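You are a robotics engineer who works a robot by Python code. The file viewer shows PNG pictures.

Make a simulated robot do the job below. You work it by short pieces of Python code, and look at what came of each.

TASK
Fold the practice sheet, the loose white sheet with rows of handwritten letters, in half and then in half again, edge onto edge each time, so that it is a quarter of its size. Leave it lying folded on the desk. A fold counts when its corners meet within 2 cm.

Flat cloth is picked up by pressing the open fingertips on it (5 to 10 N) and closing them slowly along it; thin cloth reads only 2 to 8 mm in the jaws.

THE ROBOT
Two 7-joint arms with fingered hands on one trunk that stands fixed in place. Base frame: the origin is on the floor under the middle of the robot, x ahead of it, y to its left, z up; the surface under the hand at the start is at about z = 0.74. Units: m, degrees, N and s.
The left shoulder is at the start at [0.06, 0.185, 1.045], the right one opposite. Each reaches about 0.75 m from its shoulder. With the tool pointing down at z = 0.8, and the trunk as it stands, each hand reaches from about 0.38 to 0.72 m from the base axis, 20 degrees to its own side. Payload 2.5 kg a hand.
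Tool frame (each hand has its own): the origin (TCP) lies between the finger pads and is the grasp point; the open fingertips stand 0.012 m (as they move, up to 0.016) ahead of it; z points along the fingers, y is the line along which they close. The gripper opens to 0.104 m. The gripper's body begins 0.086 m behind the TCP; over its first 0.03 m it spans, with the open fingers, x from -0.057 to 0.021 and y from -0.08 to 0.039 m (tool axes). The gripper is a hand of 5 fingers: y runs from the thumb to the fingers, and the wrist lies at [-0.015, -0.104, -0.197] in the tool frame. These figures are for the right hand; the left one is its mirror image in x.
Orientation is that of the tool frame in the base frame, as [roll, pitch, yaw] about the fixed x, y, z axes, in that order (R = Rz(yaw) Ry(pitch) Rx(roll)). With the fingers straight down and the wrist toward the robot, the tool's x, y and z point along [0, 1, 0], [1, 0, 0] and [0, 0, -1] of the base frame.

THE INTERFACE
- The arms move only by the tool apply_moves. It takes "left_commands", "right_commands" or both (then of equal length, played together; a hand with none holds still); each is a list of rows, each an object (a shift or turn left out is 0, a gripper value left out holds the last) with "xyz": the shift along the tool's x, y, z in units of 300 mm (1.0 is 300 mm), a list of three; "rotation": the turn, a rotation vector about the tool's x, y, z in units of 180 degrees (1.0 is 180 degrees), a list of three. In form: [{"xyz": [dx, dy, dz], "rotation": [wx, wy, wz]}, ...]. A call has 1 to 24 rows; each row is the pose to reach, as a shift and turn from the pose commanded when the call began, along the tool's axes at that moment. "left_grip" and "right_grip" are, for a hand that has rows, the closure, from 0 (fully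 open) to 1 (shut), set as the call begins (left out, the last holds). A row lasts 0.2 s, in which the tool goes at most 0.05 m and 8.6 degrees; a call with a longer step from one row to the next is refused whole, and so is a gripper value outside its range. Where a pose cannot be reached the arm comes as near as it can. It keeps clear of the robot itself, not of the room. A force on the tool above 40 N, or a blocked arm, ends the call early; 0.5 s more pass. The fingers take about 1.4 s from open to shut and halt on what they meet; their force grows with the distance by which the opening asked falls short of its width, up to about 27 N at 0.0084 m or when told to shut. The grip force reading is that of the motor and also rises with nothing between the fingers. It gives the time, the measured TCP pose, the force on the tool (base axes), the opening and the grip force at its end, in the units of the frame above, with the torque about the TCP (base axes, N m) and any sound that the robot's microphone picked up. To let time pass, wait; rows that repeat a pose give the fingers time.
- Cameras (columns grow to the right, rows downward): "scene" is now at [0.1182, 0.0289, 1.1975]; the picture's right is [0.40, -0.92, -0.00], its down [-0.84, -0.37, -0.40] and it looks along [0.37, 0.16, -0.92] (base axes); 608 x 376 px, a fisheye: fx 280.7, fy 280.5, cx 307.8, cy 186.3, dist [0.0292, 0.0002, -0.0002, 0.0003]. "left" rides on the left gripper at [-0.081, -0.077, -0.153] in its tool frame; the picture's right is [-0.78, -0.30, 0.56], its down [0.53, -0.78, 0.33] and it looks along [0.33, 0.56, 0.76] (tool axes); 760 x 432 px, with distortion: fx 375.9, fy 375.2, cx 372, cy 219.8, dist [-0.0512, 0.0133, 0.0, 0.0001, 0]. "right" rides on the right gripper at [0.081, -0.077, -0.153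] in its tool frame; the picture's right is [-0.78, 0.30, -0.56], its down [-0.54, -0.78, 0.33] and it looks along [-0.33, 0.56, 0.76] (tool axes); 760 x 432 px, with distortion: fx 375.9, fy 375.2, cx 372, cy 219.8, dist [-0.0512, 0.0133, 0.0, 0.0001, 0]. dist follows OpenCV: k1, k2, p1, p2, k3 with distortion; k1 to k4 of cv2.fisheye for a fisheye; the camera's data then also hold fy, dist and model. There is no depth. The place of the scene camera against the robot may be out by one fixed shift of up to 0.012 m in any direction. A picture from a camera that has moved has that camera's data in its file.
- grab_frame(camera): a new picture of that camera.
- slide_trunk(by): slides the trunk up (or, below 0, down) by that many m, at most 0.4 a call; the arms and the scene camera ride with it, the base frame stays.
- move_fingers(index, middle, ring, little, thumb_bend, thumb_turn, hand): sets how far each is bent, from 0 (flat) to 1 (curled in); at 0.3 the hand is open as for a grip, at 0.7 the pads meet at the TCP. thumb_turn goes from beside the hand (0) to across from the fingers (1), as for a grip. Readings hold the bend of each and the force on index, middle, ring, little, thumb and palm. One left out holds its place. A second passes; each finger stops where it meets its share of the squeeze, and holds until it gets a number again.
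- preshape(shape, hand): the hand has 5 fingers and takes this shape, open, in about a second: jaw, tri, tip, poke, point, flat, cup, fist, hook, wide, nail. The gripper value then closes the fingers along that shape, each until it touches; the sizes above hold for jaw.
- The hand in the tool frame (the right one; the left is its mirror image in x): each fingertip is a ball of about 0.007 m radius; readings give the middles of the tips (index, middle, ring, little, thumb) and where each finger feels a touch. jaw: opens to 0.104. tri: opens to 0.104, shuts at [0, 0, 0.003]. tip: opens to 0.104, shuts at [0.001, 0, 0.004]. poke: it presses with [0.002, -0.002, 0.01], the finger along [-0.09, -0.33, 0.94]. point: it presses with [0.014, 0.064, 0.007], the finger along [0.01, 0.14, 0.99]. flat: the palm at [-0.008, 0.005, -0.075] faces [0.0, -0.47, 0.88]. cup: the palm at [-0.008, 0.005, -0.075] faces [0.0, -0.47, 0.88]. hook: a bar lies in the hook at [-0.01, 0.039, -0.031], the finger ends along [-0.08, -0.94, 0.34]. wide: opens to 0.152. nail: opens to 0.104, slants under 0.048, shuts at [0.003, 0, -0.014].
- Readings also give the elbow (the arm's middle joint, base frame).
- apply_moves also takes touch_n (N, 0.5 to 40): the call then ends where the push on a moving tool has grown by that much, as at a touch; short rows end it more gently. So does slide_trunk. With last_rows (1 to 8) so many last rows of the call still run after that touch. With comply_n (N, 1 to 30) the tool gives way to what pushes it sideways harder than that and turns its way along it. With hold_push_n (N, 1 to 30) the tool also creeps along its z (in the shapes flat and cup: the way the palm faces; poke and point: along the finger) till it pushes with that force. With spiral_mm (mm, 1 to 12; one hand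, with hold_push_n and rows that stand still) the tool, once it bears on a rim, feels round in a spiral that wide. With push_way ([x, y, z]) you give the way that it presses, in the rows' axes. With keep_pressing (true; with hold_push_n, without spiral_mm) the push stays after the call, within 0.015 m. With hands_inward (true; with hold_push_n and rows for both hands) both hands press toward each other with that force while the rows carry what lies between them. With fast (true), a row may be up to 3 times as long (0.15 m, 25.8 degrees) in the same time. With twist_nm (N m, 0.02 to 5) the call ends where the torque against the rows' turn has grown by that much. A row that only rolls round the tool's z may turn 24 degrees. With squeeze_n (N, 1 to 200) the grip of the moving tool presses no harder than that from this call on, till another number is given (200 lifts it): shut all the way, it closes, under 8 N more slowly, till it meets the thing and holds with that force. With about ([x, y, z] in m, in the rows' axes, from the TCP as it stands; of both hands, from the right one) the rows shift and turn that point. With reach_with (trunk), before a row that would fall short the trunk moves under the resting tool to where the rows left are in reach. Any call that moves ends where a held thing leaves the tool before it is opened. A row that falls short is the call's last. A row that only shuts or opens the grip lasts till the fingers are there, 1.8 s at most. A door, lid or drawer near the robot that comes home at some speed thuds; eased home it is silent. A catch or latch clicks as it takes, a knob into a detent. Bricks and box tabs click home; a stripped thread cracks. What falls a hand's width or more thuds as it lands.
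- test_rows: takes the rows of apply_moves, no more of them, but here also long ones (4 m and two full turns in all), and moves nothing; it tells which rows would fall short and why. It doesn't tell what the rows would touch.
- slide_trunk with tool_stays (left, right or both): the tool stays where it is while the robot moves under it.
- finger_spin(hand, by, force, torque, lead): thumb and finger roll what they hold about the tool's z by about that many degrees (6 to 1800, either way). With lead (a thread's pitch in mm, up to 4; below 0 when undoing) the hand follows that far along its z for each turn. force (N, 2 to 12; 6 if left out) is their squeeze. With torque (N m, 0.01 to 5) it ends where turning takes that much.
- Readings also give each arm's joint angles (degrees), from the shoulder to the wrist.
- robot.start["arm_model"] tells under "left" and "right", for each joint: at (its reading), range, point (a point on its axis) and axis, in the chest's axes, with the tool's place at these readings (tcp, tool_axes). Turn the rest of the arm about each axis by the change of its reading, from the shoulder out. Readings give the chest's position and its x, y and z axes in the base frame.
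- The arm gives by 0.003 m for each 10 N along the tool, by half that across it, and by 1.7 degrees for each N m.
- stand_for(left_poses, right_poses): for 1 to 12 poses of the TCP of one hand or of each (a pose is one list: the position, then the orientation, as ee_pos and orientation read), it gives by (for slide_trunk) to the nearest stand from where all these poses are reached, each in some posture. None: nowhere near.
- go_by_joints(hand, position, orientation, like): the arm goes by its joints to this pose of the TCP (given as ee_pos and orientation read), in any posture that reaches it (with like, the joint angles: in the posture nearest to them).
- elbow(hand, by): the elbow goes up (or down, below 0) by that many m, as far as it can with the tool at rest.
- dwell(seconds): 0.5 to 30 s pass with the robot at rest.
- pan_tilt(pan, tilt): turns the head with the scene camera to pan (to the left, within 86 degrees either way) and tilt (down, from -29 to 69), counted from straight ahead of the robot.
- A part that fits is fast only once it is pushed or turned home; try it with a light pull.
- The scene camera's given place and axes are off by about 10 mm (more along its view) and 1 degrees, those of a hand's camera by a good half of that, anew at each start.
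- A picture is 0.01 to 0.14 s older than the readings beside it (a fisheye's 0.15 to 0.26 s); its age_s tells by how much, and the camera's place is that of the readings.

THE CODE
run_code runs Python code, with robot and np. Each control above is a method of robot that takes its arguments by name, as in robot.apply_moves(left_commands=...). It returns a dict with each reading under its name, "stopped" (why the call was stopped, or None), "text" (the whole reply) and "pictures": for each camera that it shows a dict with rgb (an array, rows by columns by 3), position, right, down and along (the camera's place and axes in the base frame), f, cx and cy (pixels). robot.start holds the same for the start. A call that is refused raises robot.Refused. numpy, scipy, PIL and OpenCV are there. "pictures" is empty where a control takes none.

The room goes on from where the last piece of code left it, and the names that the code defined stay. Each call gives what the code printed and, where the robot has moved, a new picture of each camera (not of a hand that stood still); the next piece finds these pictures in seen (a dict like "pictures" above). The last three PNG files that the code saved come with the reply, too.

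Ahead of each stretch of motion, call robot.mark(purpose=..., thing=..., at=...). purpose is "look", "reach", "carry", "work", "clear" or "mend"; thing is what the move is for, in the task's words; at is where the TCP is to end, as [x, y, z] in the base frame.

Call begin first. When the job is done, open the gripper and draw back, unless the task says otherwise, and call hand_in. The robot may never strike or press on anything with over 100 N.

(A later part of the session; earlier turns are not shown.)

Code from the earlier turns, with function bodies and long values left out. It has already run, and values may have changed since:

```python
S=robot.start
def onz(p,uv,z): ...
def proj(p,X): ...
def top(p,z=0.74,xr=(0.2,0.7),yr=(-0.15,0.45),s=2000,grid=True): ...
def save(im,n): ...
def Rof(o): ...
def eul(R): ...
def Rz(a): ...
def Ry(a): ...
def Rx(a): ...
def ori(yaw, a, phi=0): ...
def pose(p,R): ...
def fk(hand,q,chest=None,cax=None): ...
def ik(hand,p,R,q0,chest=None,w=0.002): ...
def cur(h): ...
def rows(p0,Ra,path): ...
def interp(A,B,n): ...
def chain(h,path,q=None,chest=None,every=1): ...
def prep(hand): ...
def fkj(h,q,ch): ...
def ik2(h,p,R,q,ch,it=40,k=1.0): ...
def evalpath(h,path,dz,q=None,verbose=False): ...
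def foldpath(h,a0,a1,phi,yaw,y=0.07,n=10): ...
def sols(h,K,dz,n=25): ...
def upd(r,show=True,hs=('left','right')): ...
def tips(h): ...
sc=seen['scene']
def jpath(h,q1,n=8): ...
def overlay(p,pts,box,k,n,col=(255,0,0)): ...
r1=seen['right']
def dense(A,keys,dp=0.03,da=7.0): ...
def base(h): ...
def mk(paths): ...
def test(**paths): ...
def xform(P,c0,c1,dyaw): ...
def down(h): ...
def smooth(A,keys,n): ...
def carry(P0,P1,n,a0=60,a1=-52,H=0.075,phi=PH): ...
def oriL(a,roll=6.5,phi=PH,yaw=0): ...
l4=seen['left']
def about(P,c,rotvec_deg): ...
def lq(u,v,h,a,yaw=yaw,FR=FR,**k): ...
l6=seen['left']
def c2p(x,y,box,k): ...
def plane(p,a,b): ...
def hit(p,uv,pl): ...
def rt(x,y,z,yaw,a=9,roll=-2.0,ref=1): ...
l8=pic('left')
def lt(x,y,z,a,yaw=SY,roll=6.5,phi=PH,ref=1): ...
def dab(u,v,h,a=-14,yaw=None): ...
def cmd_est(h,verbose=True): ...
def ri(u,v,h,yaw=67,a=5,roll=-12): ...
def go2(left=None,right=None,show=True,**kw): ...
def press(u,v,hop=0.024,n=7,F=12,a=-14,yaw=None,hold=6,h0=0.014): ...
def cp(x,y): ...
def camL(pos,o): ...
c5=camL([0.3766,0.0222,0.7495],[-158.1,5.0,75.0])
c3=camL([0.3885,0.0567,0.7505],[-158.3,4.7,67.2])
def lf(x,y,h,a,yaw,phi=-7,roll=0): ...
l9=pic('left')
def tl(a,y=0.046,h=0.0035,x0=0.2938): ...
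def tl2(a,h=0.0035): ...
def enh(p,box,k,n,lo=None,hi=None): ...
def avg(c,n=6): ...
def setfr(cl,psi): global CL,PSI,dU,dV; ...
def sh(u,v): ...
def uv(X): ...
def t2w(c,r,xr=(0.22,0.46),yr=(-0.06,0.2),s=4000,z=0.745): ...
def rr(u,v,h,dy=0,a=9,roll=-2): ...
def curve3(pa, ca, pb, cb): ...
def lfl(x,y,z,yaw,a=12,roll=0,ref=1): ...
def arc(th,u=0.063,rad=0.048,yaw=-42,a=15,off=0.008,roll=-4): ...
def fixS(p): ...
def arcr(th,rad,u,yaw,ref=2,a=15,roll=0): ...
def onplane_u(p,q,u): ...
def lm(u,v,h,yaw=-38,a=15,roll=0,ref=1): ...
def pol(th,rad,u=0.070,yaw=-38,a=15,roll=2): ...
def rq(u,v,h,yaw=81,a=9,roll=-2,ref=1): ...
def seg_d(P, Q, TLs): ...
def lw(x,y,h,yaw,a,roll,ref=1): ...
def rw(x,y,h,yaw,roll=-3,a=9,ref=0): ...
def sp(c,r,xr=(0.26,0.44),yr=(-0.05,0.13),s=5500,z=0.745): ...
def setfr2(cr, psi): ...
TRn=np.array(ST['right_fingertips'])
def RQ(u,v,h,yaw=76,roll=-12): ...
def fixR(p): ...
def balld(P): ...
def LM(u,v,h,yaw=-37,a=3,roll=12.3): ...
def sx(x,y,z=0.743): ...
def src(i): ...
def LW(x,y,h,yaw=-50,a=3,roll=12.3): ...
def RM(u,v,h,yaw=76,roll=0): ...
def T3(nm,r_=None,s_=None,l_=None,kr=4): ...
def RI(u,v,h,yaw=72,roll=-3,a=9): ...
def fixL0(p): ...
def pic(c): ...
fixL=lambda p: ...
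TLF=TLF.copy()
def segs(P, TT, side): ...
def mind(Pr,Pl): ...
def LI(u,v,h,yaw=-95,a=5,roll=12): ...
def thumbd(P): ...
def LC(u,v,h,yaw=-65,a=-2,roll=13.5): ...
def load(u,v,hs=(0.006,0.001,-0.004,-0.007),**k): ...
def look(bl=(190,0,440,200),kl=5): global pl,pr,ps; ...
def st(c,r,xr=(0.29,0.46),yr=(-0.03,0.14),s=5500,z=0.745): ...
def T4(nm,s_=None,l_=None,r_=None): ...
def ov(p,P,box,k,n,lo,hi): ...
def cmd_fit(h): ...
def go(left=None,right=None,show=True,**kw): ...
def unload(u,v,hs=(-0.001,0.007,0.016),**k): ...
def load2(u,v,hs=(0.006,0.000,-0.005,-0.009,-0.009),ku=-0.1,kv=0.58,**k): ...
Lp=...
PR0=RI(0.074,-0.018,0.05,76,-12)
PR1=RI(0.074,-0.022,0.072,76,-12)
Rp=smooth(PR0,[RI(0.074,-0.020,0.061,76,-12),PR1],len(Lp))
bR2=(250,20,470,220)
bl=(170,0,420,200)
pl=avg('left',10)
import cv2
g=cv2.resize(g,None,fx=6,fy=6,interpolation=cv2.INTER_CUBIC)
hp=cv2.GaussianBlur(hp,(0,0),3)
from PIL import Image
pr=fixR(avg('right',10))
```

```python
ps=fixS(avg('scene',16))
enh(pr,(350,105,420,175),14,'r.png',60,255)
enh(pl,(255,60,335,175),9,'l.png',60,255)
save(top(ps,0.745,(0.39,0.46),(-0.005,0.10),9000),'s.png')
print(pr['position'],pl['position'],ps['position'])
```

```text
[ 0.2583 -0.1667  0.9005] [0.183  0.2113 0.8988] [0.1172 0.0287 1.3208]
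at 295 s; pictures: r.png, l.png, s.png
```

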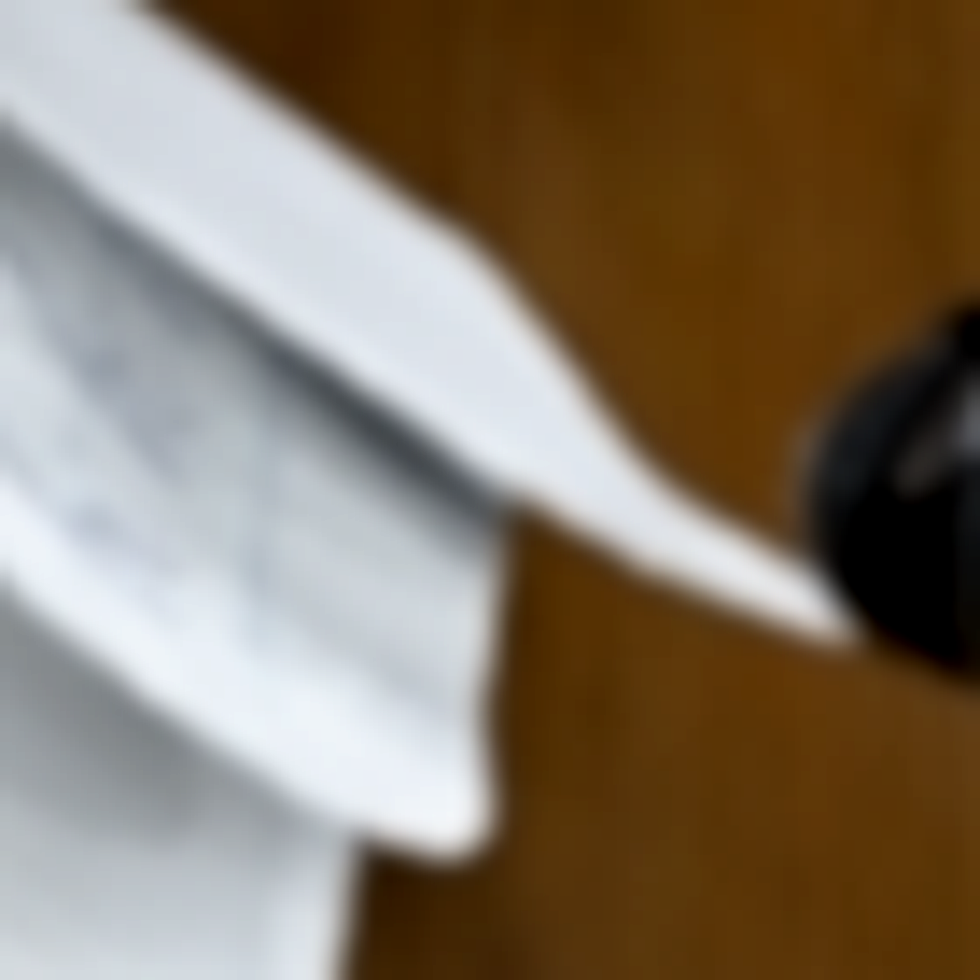

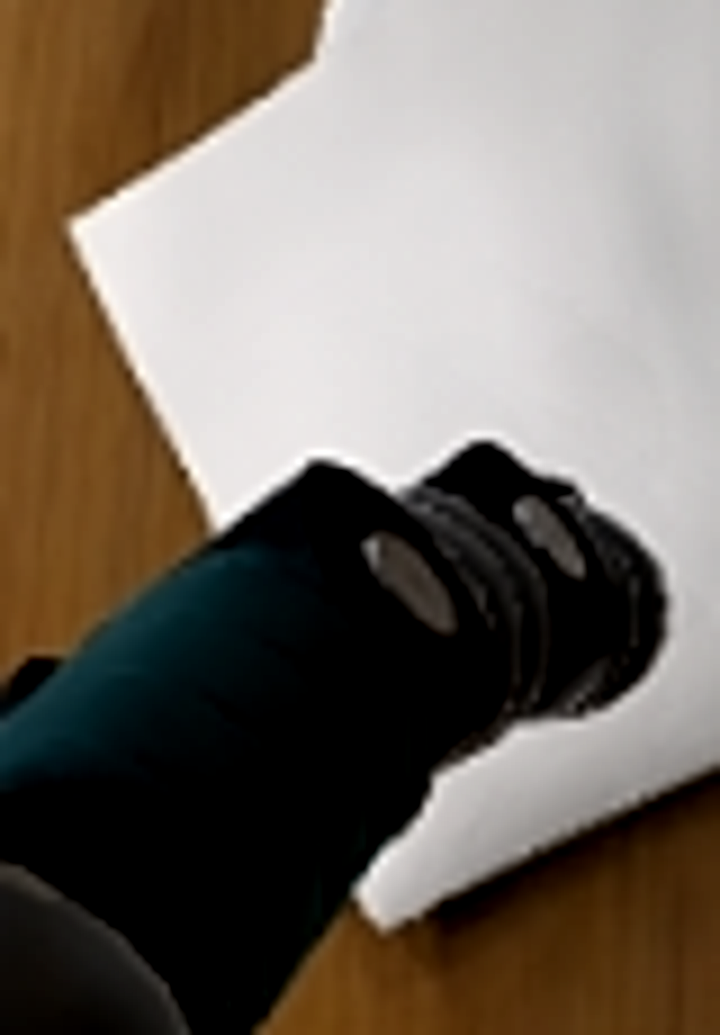

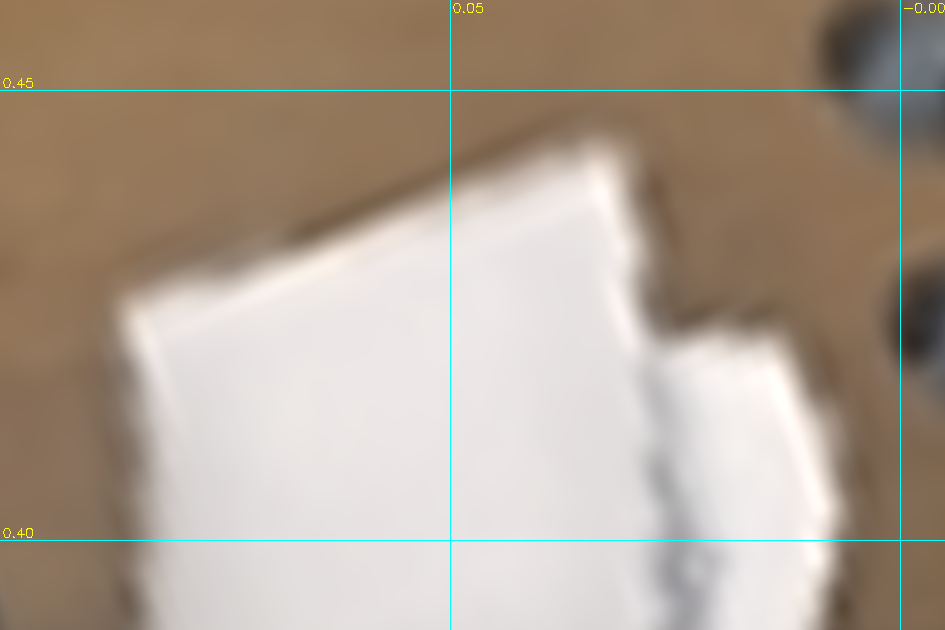

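```python
b1=(255,60,335,175);b2=(350,105,420,175)
print('far edge left cam')
for c in [(70,220),(110,320),(160,425),(215,535),(355,895),(385,932)]:
    print(c,np.round(uv(onplane_u(pl,c2p(*c,b1,9),0.106)),4))
print('far edge right cam')
for c in [(465,230),(540,325),(600,400),(650,465),(720,515),(800,565)]:
    print(c,np.round(uv(onplane_u(pr,c2p(*c,b2,14),0.1075)),4))
print('UL far edge')
for c in [(510,520),(495,620),(488,720),(497,800),(470,855)]:
    print(c,[np.round(uv(onplane_u(pr,c2p(*c,b2,14),u)),4)[0][1:].tolist() for u in (0.093,0.098,0.103)])
print('spine top')
b3=(350,0,410,130)
for c in [(100,92),(150,240),(195,400),(197,500),(195,640),(270,820),(330,960),(370,1035),(400,1000),(405,900),(405,600),(380,208)]:
    print(c,np.round(uv(onplane_u(pl,c2p(*c,b3,9),0.005)),4))
print('LL open edge')
ca=[c2p(*c,bl,5) for c in [(955,52),(880,100),(830,135),(770,185),(700,250),(600,335),(540,375),(463,425)]]
cb=[c2p(*c,bR2,5) for c in [(205,235),(240,248),(310,305),(375,345),(440,410),(500,470),(600,545),(680,600),(740,632),(810,655)]]
X=curve3(pl,[np.ravel(c) for c in ca],pr,[np.ravel(c) for c in cb]);print(np.round(np.c_[uv(X[:,:3]),X[:,3]],4))
```

```text
far edge left cam
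(70, 220) [[0.106  0.0141 0.0444]]
(110, 320) [[0.106  0.0218 0.0397]]
(160, 425) [[0.106  0.0297 0.034 ]]
(215, 535) [[0.106  0.0379 0.0277]]
(355, 895) [[0.106  0.0667 0.0108]]
(385, 932) [[0.106  0.0692 0.0075]]
far edge right cam
(465, 230) [[0.1075 0.068  0.0125]]
(540, 325) [[0.1075 0.0547 0.0191]]
(600, 400) [[0.1075 0.0447 0.024 ]]
(650, 465) [[0.1075 0.0367 0.0279]]
(720, 515) [[0.1075 0.0292 0.0331]]
(800, 565) [[0.1075 0.0217 0.0386]]
UL far edge
(510, 520) [[0.0184, 0.0305], [0.0255, 0.026], [0.0326, 0.0216]]
(495, 620) [[0.0114, 0.0298], [0.0182, 0.0253], [0.0251, 0.0208]]
(488, 720) [[0.0042, 0.0297], [0.0108, 0.0252], [0.0174, 0.0207]]
(497, 800) [[-0.002, 0.0306], [0.0044, 0.0262], [0.0108, 0.0217]]
(470, 855) [[-0.0048, 0.029], [0.0015, 0.0245], [0.0078, 0.02]]
spine top
(100, 92) [[0.005  0.0036 0.0334]]
(150, 240) [[0.005  0.0128 0.0283]]
(195, 400) [[0.005  0.0233 0.0237]]
(197, 500) [[0.005  0.0312 0.0232]]
(195, 640) [[0.005  0.0424 0.0231]]
(270, 820) [[0.005  0.0528 0.0156]]
(330, 960) [[0.005  0.0609 0.0096]]
(370, 1035) [[0.005  0.065  0.0055]]
(400, 1000) [[0.005  0.061  0.0025]]
(405, 900) [[0.005  0.0528 0.002 ]]
(405, 600) [[0.005  0.028  0.0022]]
(380, 208) [[ 0.005  -0.0049  0.0052]]
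LL open edge
[[0.0045 0.0044 0.0339 0.0146]
 [0.0168 0.0049 0.0355 0.2434]
 [0.0255 0.0056 0.0367 0.0738]
 [0.0387 0.0054 0.0364 0.0363]
 [0.0556 0.006  0.0359 0.0791]
 [0.0793 0.0083 0.0371 0.0922]
 [0.0927 0.0096 0.0392 0.1306]
 [0.1079 0.0132 0.0433 2.1704]]
at 295 s; pictures: none, as the robot has not moved
```

```python
ca=[np.ravel(c2p(*c,bR2,5)) for c in [(207,262),(270,320),(335,385),(375,438),(400,510),(440,580),(480,625),(540,672),(600,708),(660,730),(677,715)]]
cb=[np.ravel(st(*c)) for c in [(632,715),(650,650),(668,590),(690,530),(705,470),(720,400),(734,320),(725,270),(708,225),(695,205),(660,203),(625,207)]]
X=curve3(pr,ca,ps,cb);U=uv(X[:,:3]);print(np.round(np.c_[U,X[:,3]],4));print(np.linalg.norm(np.diff(U,axis=0),axis=1).sum())
save(top(ps,0.77,(0.30,0.44),(-0.005,0.06),7000),'s.png')
enh(pr,(280,55,400,180),8,'r.png',150,255)
enh(pl,(280,20,350,80),14,'l.png',170,255)
```

```text
[[ 0.0059  0.0044  0.0308  0.0548]
 [ 0.015   0.0021  0.032   0.1187]
 [ 0.0251 -0.0008  0.0331  0.0604]
 [ 0.0325 -0.0032  0.0327  0.1312]
 [ 0.0413 -0.005   0.0282  0.0394]
 [ 0.0517 -0.0069  0.0252  0.0917]
 [ 0.0597 -0.0083  0.0248  0.0823]
 [ 0.0699 -0.0099  0.0263  0.1235]
 [ 0.0805 -0.0091  0.0276  0.0003]
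 [ 0.0947 -0.0018  0.026   0.0071]
 [ 0.0924 -0.0032  0.0308  0.9049]]
0.09969651137928816
at 295 s; pictures: s.png, r.png, l.png
```

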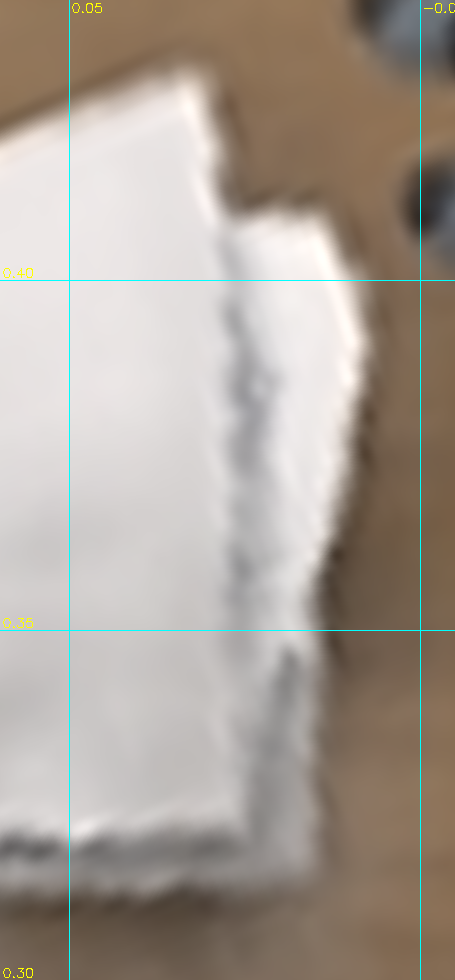

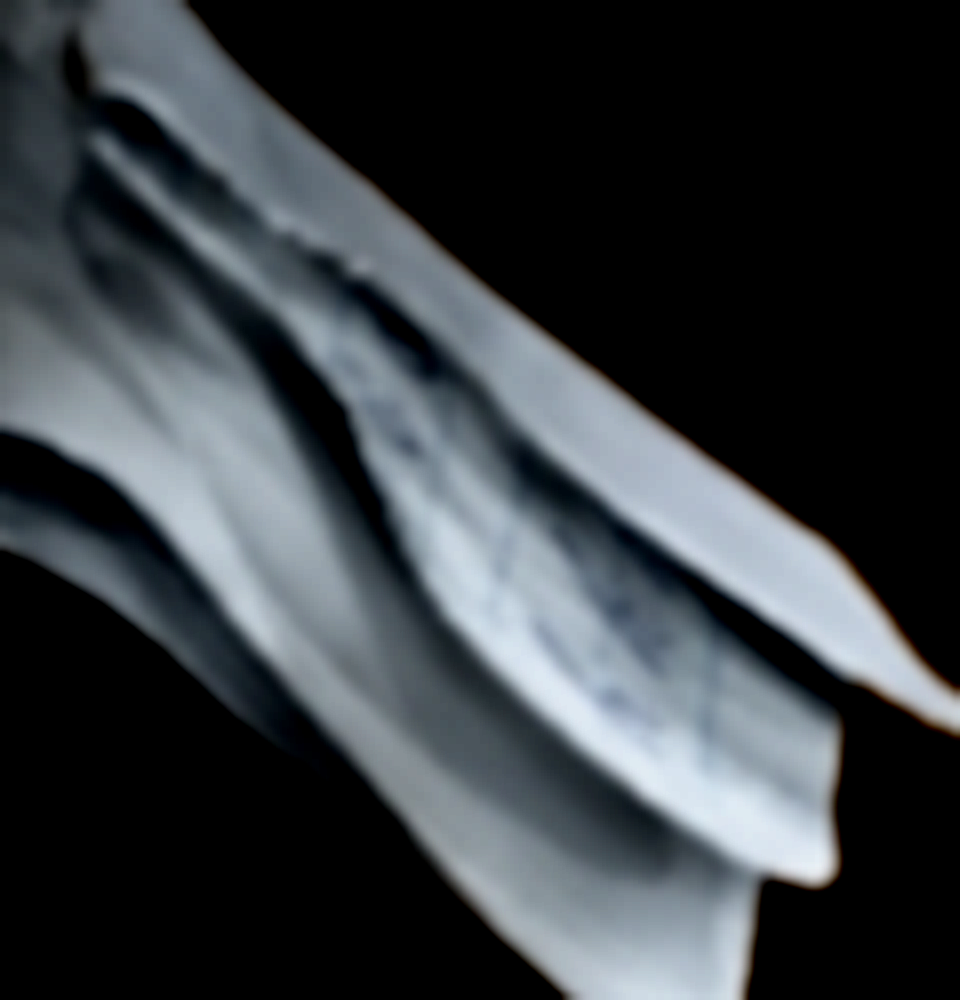

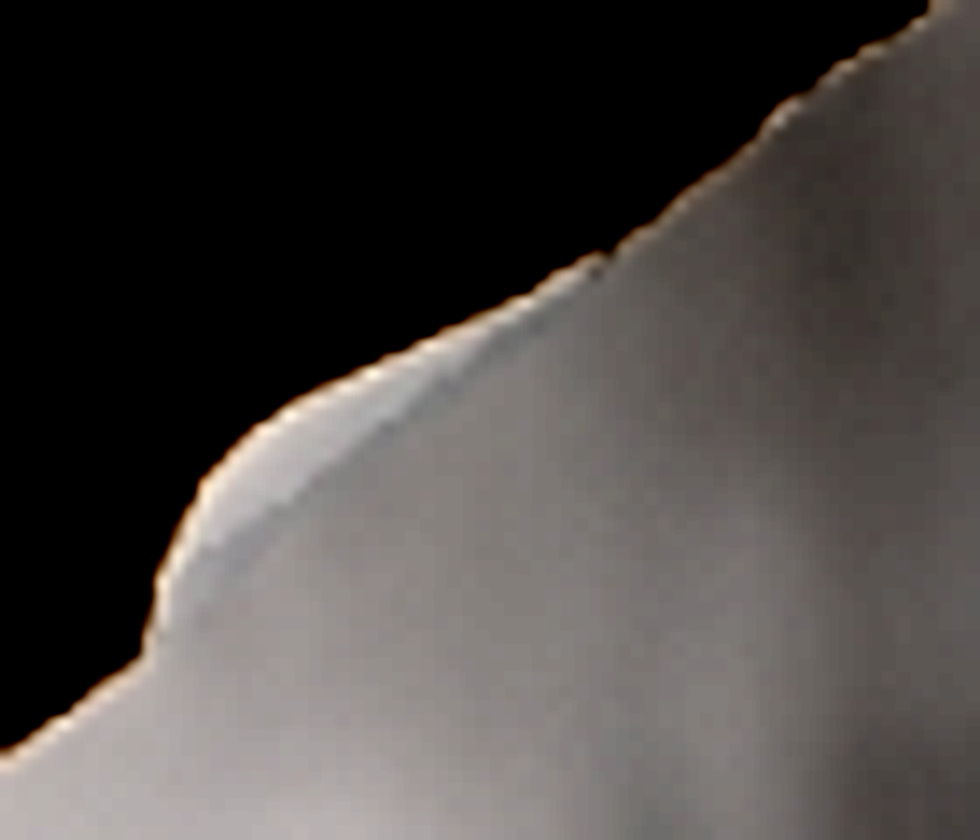

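```python
b4=(280,20,350,80)
cl=[np.ravel(c2p(*c,b4,14)) for c in [(600,255),(500,310),(400,360),(290,410),(240,445),(205,485),(160,580),(145,655)]]
cs_=[np.ravel(st(*c)) for c in [(668,590),(690,530),(705,470),(720,400),(734,320),(725,270),(708,225),(695,205),(660,203),(625,207)]]
b5=(280,55,400,180)
cr=[np.ravel(c2p(*c,b5,8)) for c in [(290,330),(352,420),(385,520),(440,620),(500,680),(600,765),(700,835),(760,872),(820,886),(838,860),(832,780),(840,720)]]
for nm,(pb,cb) in dict(scene=(ps,cs_),right=(pr,cr)).items():
    X=curve3(pl,cl,pb,cb);print(nm);print(np.round(np.c_[uv(X[:,:3]),X[:,3]],4))
def P3(u,v,h): return np.r_[sh(u,v),0.74+h]
for q in [(0.093,-0.003,0.029),(0.097,-0.013,0.029),(0.088,0.002,0.034),(0.088,0.002,0.024),(0.093,-0.006,0.018),(0.110,-0.005,0.003)]:
    print(q,'L',np.round((np.ravel(proj(pl,P3(*q)))-b4[:2])*14),'R',np.round((np.ravel(proj(pr,P3(*q)))-b5[:2])*8))
```

```text
scene
[[ 0.0527 -0.0072  0.0277  0.0854]
 [ 0.0613 -0.0087  0.0279  0.1113]
 [ 0.0698 -0.01    0.0286  0.1092]
 [ 0.0768 -0.0095  0.0308  0.0222]
 [ 0.0803 -0.0087  0.0317  0.0349]
 [ 0.0831 -0.0075  0.032   0.0776]
 [ 0.0891 -0.0051  0.0309  0.0048]
 [ 0.0929 -0.0031  0.0292  0.0024]]
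right
[[ 0.0544 -0.0089  0.0266  0.0253]
 [ 0.0625 -0.0098  0.0272  0.0836]
 [ 0.0704 -0.0106  0.0282  0.0086]
 [ 0.0788 -0.0113  0.0297  0.0164]
 [ 0.083  -0.0111  0.0302  0.1675]
 [ 0.0858 -0.0098  0.0305  0.168 ]
 [ 0.0909 -0.0066  0.0299  0.0536]
 [ 0.0928 -0.003   0.0293  0.0154]]
(0.093, -0.003, 0.029) L [141. 652.] R [826. 869.]
(0.097, -0.013, 0.029) L [117. 535.] R [850. 978.]
(0.088, 0.002, 0.034) L [105. 648.] R [835. 772.]
(0.088, 0.002, 0.024) L [258. 728.] R [749. 822.]
(0.093, -0.006, 0.018) L [307. 693.] R [731. 945.]
(0.11, -0.005, 0.003) L [354. 935.] R [ 730. 1096.]
at 295 s; pictures: none, as the robot has not moved
```

```python
save(top(r1,0.741,(0.20,0.58),(-0.06,0.24),3000),'t1.png')
save(top(sc,0.741,(0.20,0.58),(-0.06,0.24),3000),'t2.png')
im=np.vstack([np.hstack([l4['rgb'],l6['rgb']]),np.hstack([l8['rgb'],l9['rgb']]),np.hstack([c3['rgb'],c5['rgb']])]);save(np.clip(im,0,255).astype(np.uint8),'c1.png')
```

```text
at 295 s; pictures: t1.png, t2.png, c1.png
```

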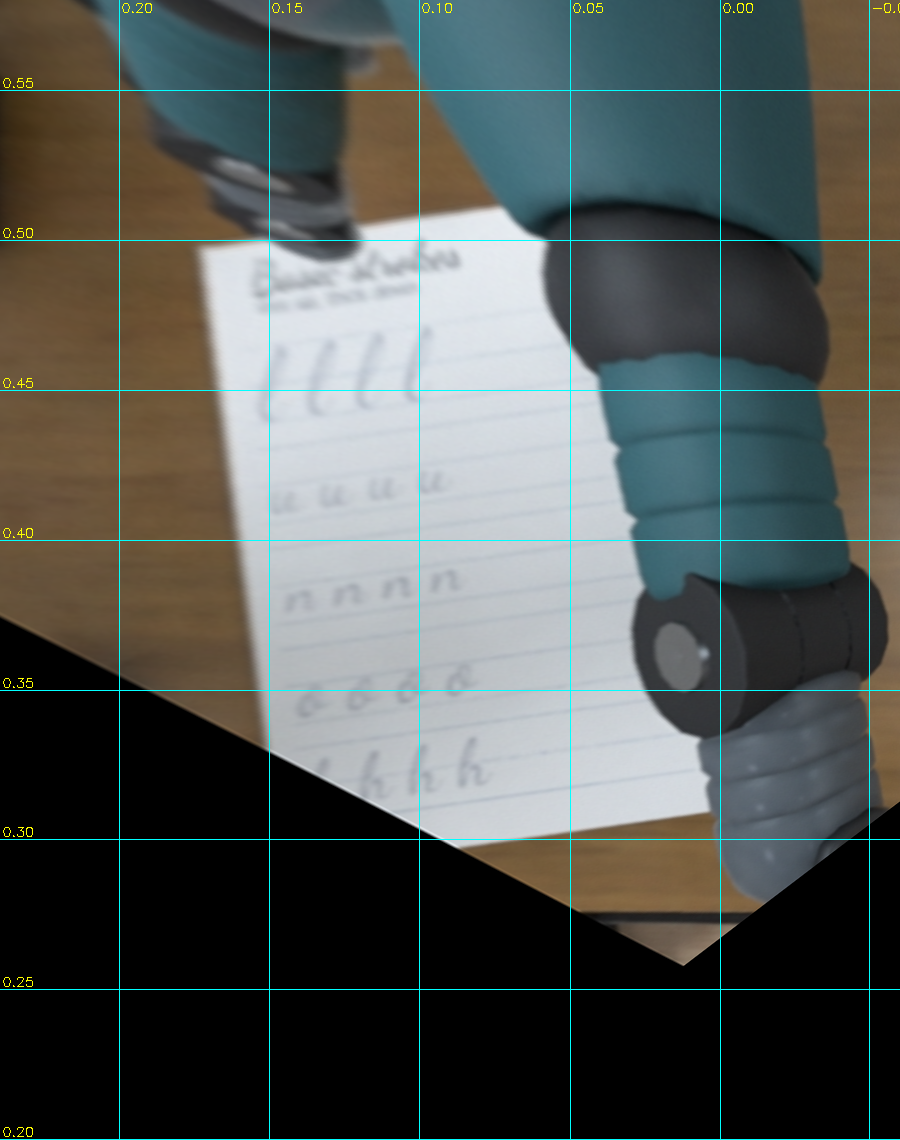

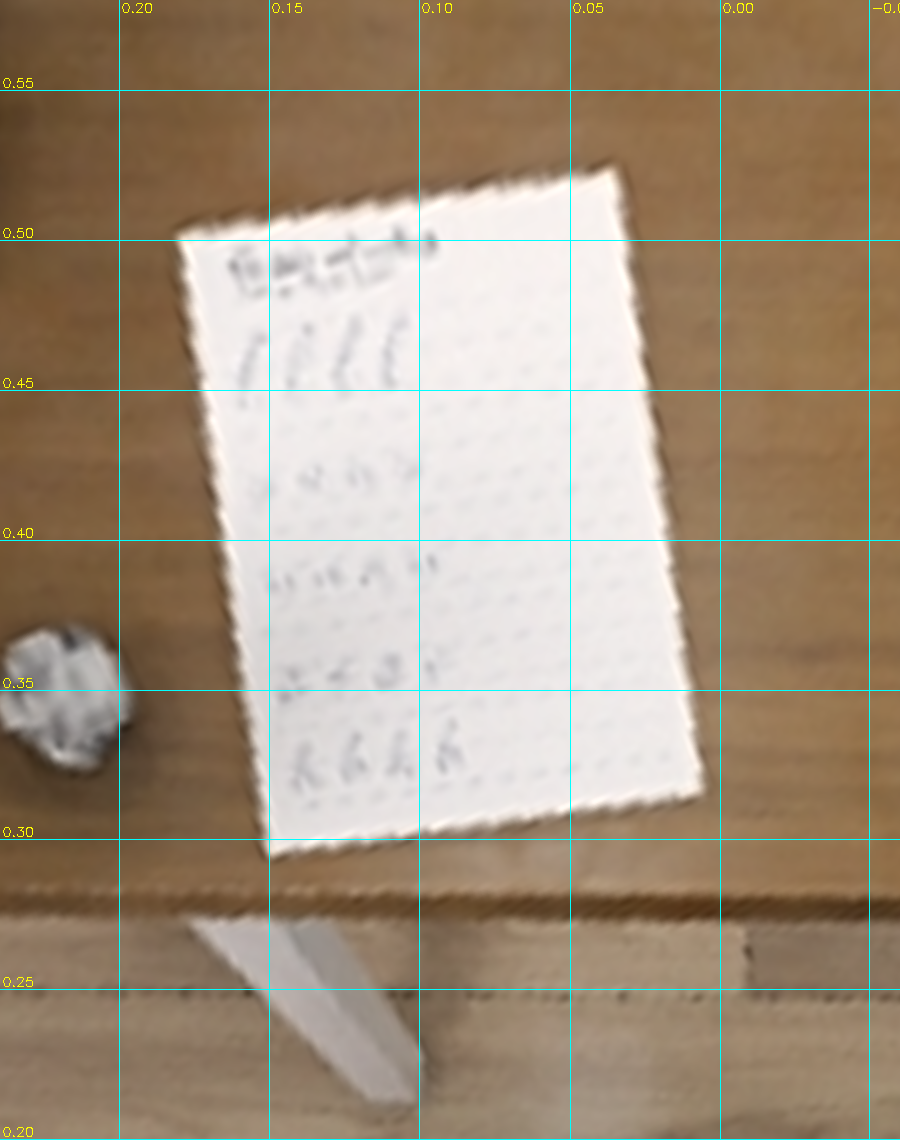

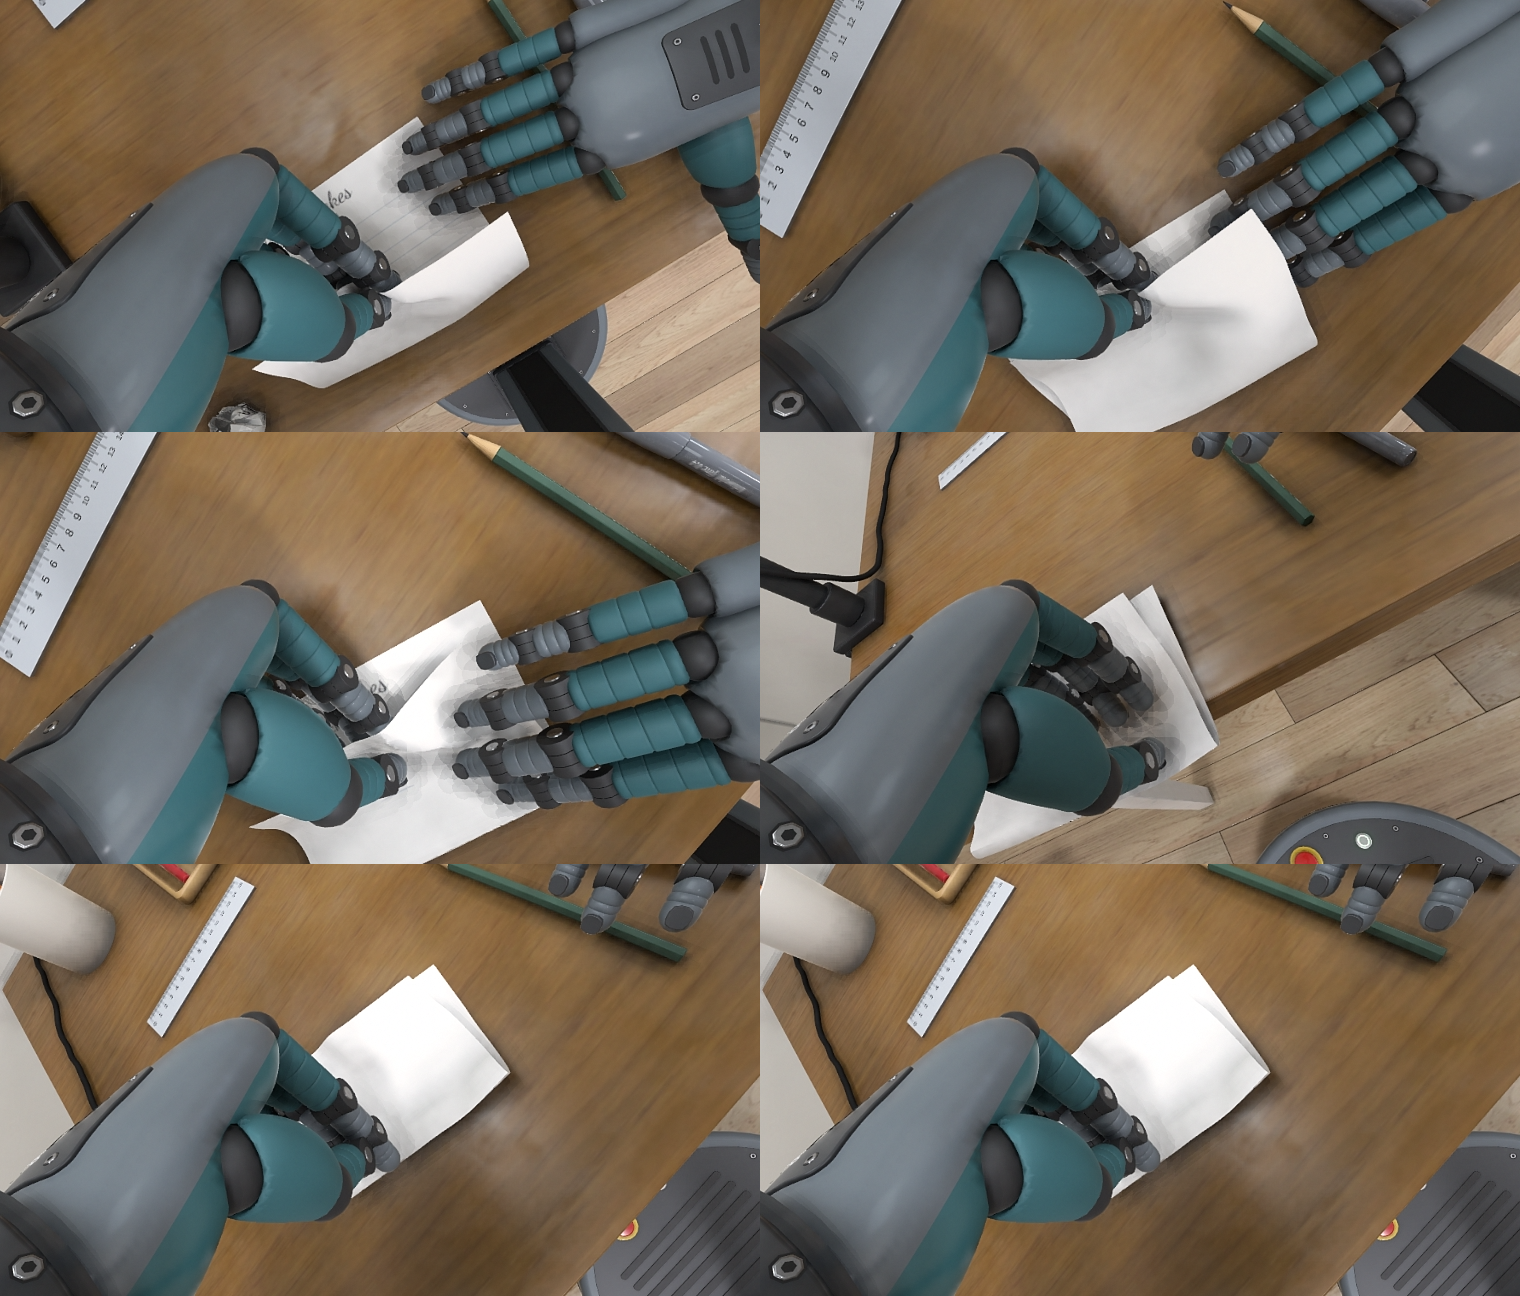

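```python
for c in [(708,780),(712,650),(500,620),(520,500),(660,745),(545,625),(400,440),(835,780),(838,860)]:
    print(c,[np.round(uv(onz(pr,c2p(*c,b5,8),0.74+h))[0][:2],4).tolist() for h in (0.020,0.024,0.028)])
save(top(pr,0.766,(0.31,0.44),(0.0,0.06),8000),'t1.png')
im=top(pr,0.766,(0.31,0.44),(0.0,0.06),8000,grid=False).astype(np.float32);save(np.clip((im-150)*255/95,0,255).astype(np.uint8),'t2.png')
im=top(r1,0.741,(0.285,0.39),(0.08,0.17),8000,grid=False).astype(np.float32);save(np.clip((im-120)*255/110,0,255).astype(np.uint8),'c1.png')
```

```text
(708, 780) [[0.0857, 0.0084], [0.0818, 0.0028], [0.0779, -0.0028]]
(712, 650) [[0.0847, 0.0247], [0.0808, 0.0187], [0.0769, 0.0126]]
(500, 620) [[0.0591, 0.0065], [0.0559, 0.0009], [0.0527, -0.0046]]
(520, 500) [[0.0592, 0.0223], [0.056, 0.0162], [0.0529, 0.0102]]
(660, 745) [[0.0793, 0.0077], [0.0756, 0.0021], [0.0718, -0.0035]]
(545, 625) [[0.0641, 0.0102], [0.0608, 0.0046], [0.0574, -0.0011]]
(400, 440) [[0.0454, 0.017], [0.0426, 0.0112], [0.0398, 0.0053]]
(835, 780) [[0.103, 0.0221], [0.0986, 0.0161], [0.0941, 0.0101]]
(838, 860) [[0.1041, 0.0123], [0.0996, 0.0066], [0.0951, 0.0008]]
at 295 s; pictures: t1.png, t2.png, c1.png
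```

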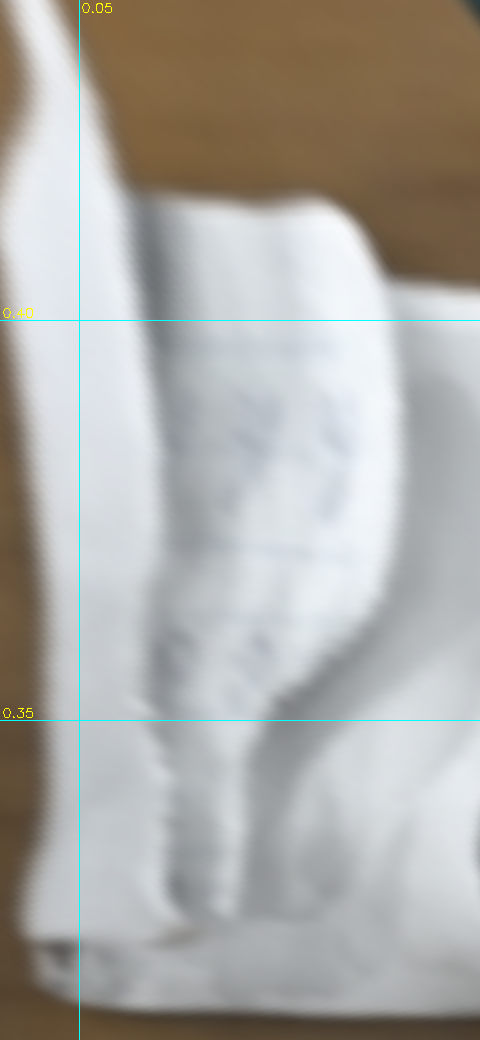

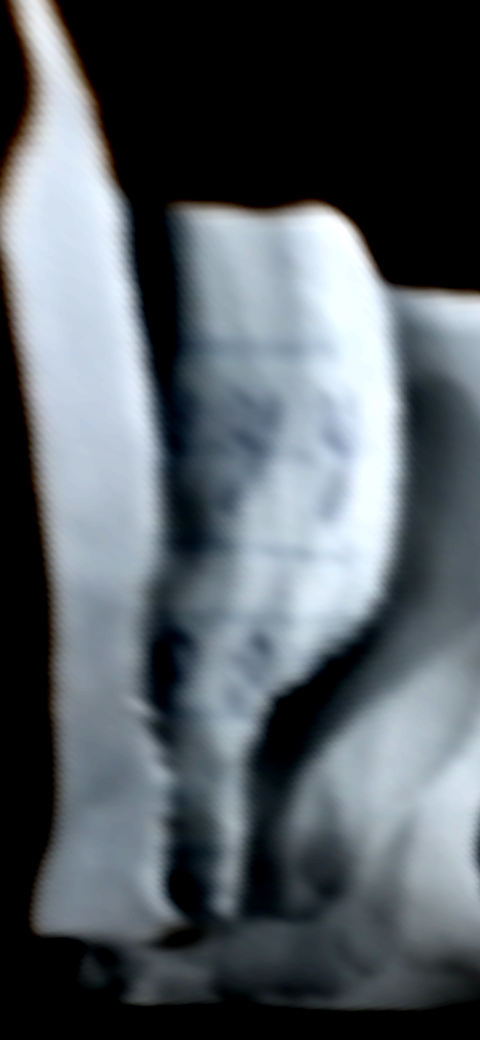

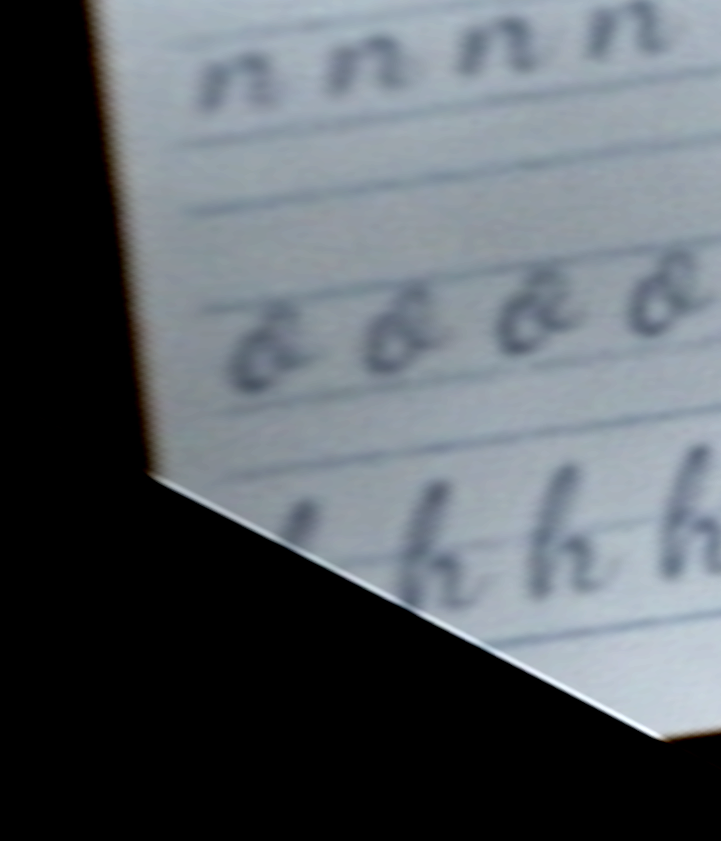

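```python
print(TLF,TRn)
def LT(P): return uv(P[0]+np.array(TLF)@P[1].T)
def RT(P): return uv(P[0]+np.array(TRn)@P[1].T)
for yaw in (-64,-50,-38):
    for roll in (0,4,8):
        P=lm(0.076,0.0645,0.0,yaw,-2,roll,ref=1);P2=lm(0.004,0.064,-0.013,yaw,-2,roll,ref=1)
        print(yaw,roll,np.round(LT(P)[[0,2,3,4]],3).tolist(),balld(P),thumbd(P),balld(P2),thumbd(P2))
P=RI(0.094,0.059,-0.011,65,-20);print(np.round(RT(P),3))
print(mind(P,lm(0.076,0.0645,0.0,-50,-2,4,ref=1)))
print(test(right=dense(cur('right'),[P],dp=0.04,da=8)))
```

```text
[[-0.0119  0.0954 -0.0248]
 [ 0.0112  0.1066 -0.0195]
 [ 0.0333  0.0971 -0.0239]
 [ 0.0549  0.075  -0.0352]
 [-0.1084 -0.0412 -0.0865]] [[ 0.0114  0.0918 -0.0197]
 [-0.0111  0.1048 -0.0164]
 [-0.0319  0.0952 -0.0218]
 [-0.0531  0.0749 -0.0347]
 [ 0.1074 -0.0434 -0.0881]]
-64 0 [[0.05, 0.063, 0.006], [0.091, 0.083, 0.005], [0.1, 0.112, 0.017], [-0.098, 0.137, 0.072]] 0.077 0.078 0.055 0.122
-64 4 [[0.05, 0.063, 0.004], [0.091, 0.083, 0.006], [0.099, 0.112, 0.02], [-0.102, 0.135, 0.064]] 0.077 0.079 0.059 0.126
-64 8 [[0.05, 0.063, 0.002], [0.09, 0.083, 0.008], [0.098, 0.111, 0.023], [-0.105, 0.133, 0.055]] 0.077 0.081 0.063 0.13
-50 0 [[0.051, 0.057, 0.006], [0.086, 0.086, 0.005], [0.088, 0.117, 0.017], [-0.11, 0.093, 0.072]] 0.07 0.102 0.065 0.149
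-50 4 [[0.051, 0.057, 0.004], [0.086, 0.086, 0.006], [0.087, 0.116, 0.02], [-0.114, 0.09, 0.064]] 0.072 0.105 0.068 0.153
-50 8 [[0.051, 0.057, 0.002], [0.086, 0.086, 0.008], [0.086, 0.115, 0.023], [-0.117, 0.087, 0.055]] 0.074 0.107 0.071 0.157
-38 0 [[0.053, 0.052, 0.006], [0.082, 0.088, 0.005], [0.077, 0.118, 0.017], [-0.112, 0.054, 0.072]] 0.07 0.124 0.074 0.17
-38 4 [[0.053, 0.052, 0.004], [0.081, 0.088, 0.006], [0.076, 0.117, 0.02], [-0.115, 0.05, 0.064]] 0.074 0.128 0.076 0.174
-38 8 [[0.053, 0.052, 0.002], [0.081, 0.087, 0.008], [0.075, 0.116, 0.023], [-0.117, 0.047, 0.055]] 0.077 0.131 0.078 0.178
[[ 0.094  0.059 -0.011]
 [ 0.119  0.063 -0.004]
 [ 0.132  0.046  0.006]
 [ 0.138  0.019  0.022]
 [-0.06  -0.032 -0.   ]]
(0.0194, 0, 1)
every row is in reach
right fingertips at the last pose, as now bent (base frame): [[0.413, 0.077, 0.729], [0.437, 0.079, 0.736], [0.45, 0.062, 0.746], [0.456, 0.035, 0.763], [0.255, -0.009, 0.74]]
None
at 295 s; pictures: scene
```

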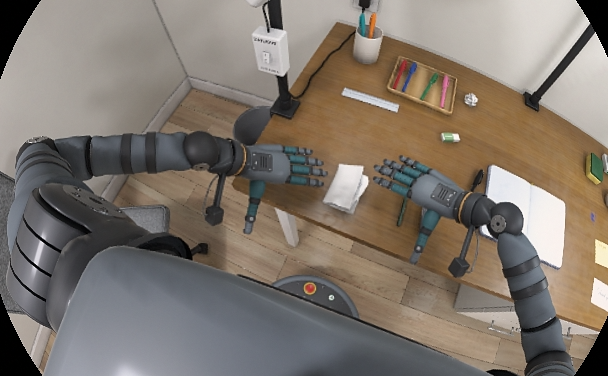

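```python
def LW(u,v,h,yaw=-50,a=-8,roll=1): return lm(u,v,h,yaw,a,roll,ref=1)
def RP(u,v,h,yaw=65,roll=-16,a=1): return RI(u,v,h,yaw,roll,a)
P=LW(0.076,0.0645,0);print(np.round(LT(P),3))
Q=RP(0.096,0.059,-0.010);print(np.round(RT(Q),3))
S=segs(Q,TRn,1).reshape(-1,3);m=S[:,0]>0.27;print('lowest over desk (thumb)',np.round(S[48:][S[48:,0]>0.265][:,2].min()-0.74,3))
print(mind(Q,P))
for u in (0.076,0.04,0.004):
    P=LW(u,0.068,-0.013);print(balld(P),thumbd(P))
print(test(left=dense(cur('left'),[LW(0.076,0.068,-0.013),LW(0.004,0.068,-0.013)],dp=0.04,da=8)))
print(test(right=dense(cur('right'),[Q],dp=0.04,da=8)))
```

```text
[[ 0.052  0.057  0.006]
 [ 0.076  0.065  0.   ]
 [ 0.087  0.086  0.006]
 [ 0.089  0.115  0.021]
 [-0.106  0.086  0.085]]
[[ 0.096  0.059 -0.01 ]
 [ 0.122  0.062 -0.007]
 [ 0.135  0.046  0.004]
 [ 0.143  0.02   0.022]
 [-0.059 -0.023  0.027]]
Traceback (most recent call last):
  File "code216", line 5, in <module>
    S=segs(Q,TRn,1).reshape(-1,3);m=S[:,0]>0.27;print('lowest over desk (thumb)',np.round(S[48:][S[48:,0]>0.265][:,2].min()-0.74,3))
                                                                                          ~~~~~~~~~~~~~~~~~~~~~~~~~~~~~~~^^
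ValueError: zero-size array to reduction operation minimum which has no identity
at 295 s; pictures: none, as the robot has not moved
```

```python
def RP(u,v,h,yaw=65,roll=-21,a=1): return RI(u,v,h,yaw,roll,a)
Q=RP(0.096,0.059,-0.010);print(np.round(RT(Q),3));S=segs(Q,TRn,1).reshape(-1,3);print(np.round(S[48:][::3],3))
P=LW(0.076,0.0645,0)
print(mind(Q,P))
for u in (0.076,0.04,0.004):
    P=LW(u,0.068,-0.013);print(balld(P),thumbd(P))
print(test(left=dense(cur('left'),[LW(0.076,0.068,-0.013),LW(0.004,0.068,-0.013)],dp=0.04,da=8)))
print(test(right=dense(cur('right'),[Q],dp=0.04,da=8)))
```

```text
[[ 0.096  0.059 -0.01 ]
 [ 0.121  0.062 -0.005]
 [ 0.134  0.046  0.008]
 [ 0.14   0.022  0.027]
 [-0.062 -0.022  0.017]]
[]
(0.0196, 0, 1)
0.071 0.101
0.061 0.123
0.065 0.15
every row is in reach
left fingertips at the last pose, as now bent (base frame): [[0.299, 0.08, 0.734], [0.323, 0.088, 0.728], [0.335, 0.108, 0.733], [0.338, 0.137, 0.749], [0.141, 0.119, 0.815]]
None
every row is in reach
right fingertips at the last pose, as now bent (base frame): [[0.415, 0.076, 0.73], [0.439, 0.079, 0.736], [0.452, 0.063, 0.747], [0.458, 0.038, 0.768], [0.254, 0.001, 0.758]]
None
at 295 s; pictures: scene
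```

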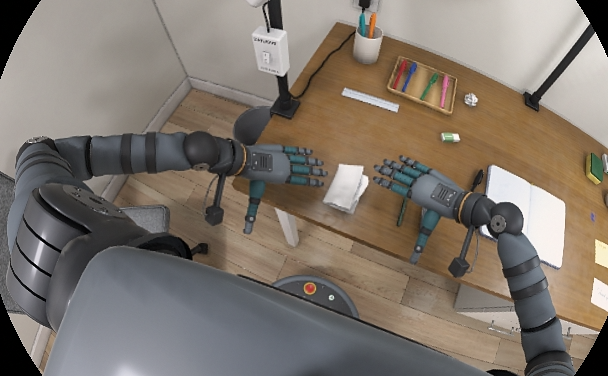

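```python
def RP(u,v,h,yaw=66,roll=-31,a=-4): return RI(u,v,h,yaw,roll,a)
Q=RP(0.095,0.057,-0.012);print(np.round(RT(Q),3))
print(test(right=dense(cur('right'),[Q],dp=0.04,da=8)))
print(np.round(Q[0]+Q[1]@np.array([0.081,-0.077,-0.153]),3))
```

```text
[[ 0.095  0.057 -0.012]
 [ 0.12   0.061 -0.004]
 [ 0.13   0.047  0.012]
 [ 0.133  0.025  0.035]
 [-0.067 -0.017  0.005]]
right hand would fall short: row 4 (row 4: joint 5 at its end (1 is at the shoulder); short by 0.027 m and 7.0 degrees; another posture of the arm reaches the last pose; with reach_with the robot looks for a place from which the rows are in reach)
right fingertips at the last pose, as now bent (base frame): [[0.414, 0.074, 0.728], [0.437, 0.077, 0.737], [0.448, 0.063, 0.752], [0.45, 0.041, 0.776], [0.249, 0.005, 0.745]]
None
[ 0.227 -0.016  0.816]
at 295 s; pictures: scene
```

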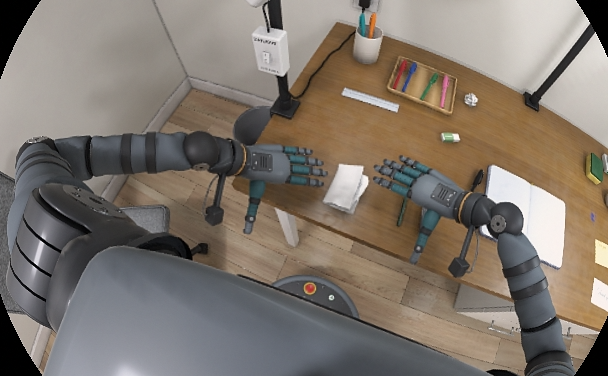

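```python
for yaw,a in ((-88,-8),(-88,-15),(-78,-10)):
    print(yaw,a,np.round(LT(LW(0.1,0.065,0,yaw,a,1)),3).tolist())
    print([(float(balld(P)),float(thumbd(P))) for P in [LW(u,0.070,-0.013,yaw,a,1) for u in (0.10,0.08,0.06,0.04,0.02,0.0,-0.012)]])
    print(test(left=dense(cur('left'),[LW(0.10,0.070,-0.013,yaw,a,1),LW(-0.01,0.068,-0.013,yaw,a,1)],dp=0.04,da=8)))
```

```text
-88 -8 [[0.076, 0.074, 0.006], [0.1, 0.065, 0.0], [0.121, 0.075, 0.006], [0.141, 0.097, 0.021], [-0.03, 0.194, 0.085]]
[(0.125, 0.054), (0.109, 0.056), (0.093, 0.058), (0.08, 0.064), (0.069, 0.075), (0.063, 0.089), (0.062, 0.098)]
every row is in reach
left fingertips at the last pose, as now bent (base frame): [[0.285, 0.097, 0.734], [0.309, 0.089, 0.728], [0.331, 0.097, 0.733], [0.352, 0.118, 0.749], [0.185, 0.225, 0.815]]
None
-88 -15 [[0.076, 0.073, 0.008], [0.1, 0.065, 0.0], [0.121, 0.074, 0.007], [0.141, 0.094, 0.024], [-0.029, 0.182, 0.101]]
[(0.134, 0.07), (0.118, 0.072), (0.103, 0.074), (0.091, 0.078), (0.081, 0.087), (0.075, 0.099), (0.074, 0.108)]
every row is in reach
left fingertips at the last pose, as now bent (base frame): [[0.285, 0.096, 0.735], [0.309, 0.089, 0.728], [0.33, 0.096, 0.734], [0.352, 0.115, 0.753], [0.185, 0.213, 0.831]]
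None
-78 -10 [[0.075, 0.069, 0.007], [0.1, 0.065, 0.0], [0.119, 0.079, 0.006], [0.135, 0.103, 0.022], [-0.05, 0.166, 0.09]]
[(0.114, 0.064), (0.099, 0.066), (0.085, 0.07), (0.073, 0.08), (0.065, 0.092), (0.062, 0.107), (0.063, 0.117)]
every row is in reach
left fingertips at the last pose, as now bent (base frame): [[0.284, 0.093, 0.734], [0.309, 0.089, 0.728], [0.329, 0.1, 0.733], [0.346, 0.124, 0.75], [0.164, 0.198, 0.82]]
None
at 295 s; pictures: scene
```

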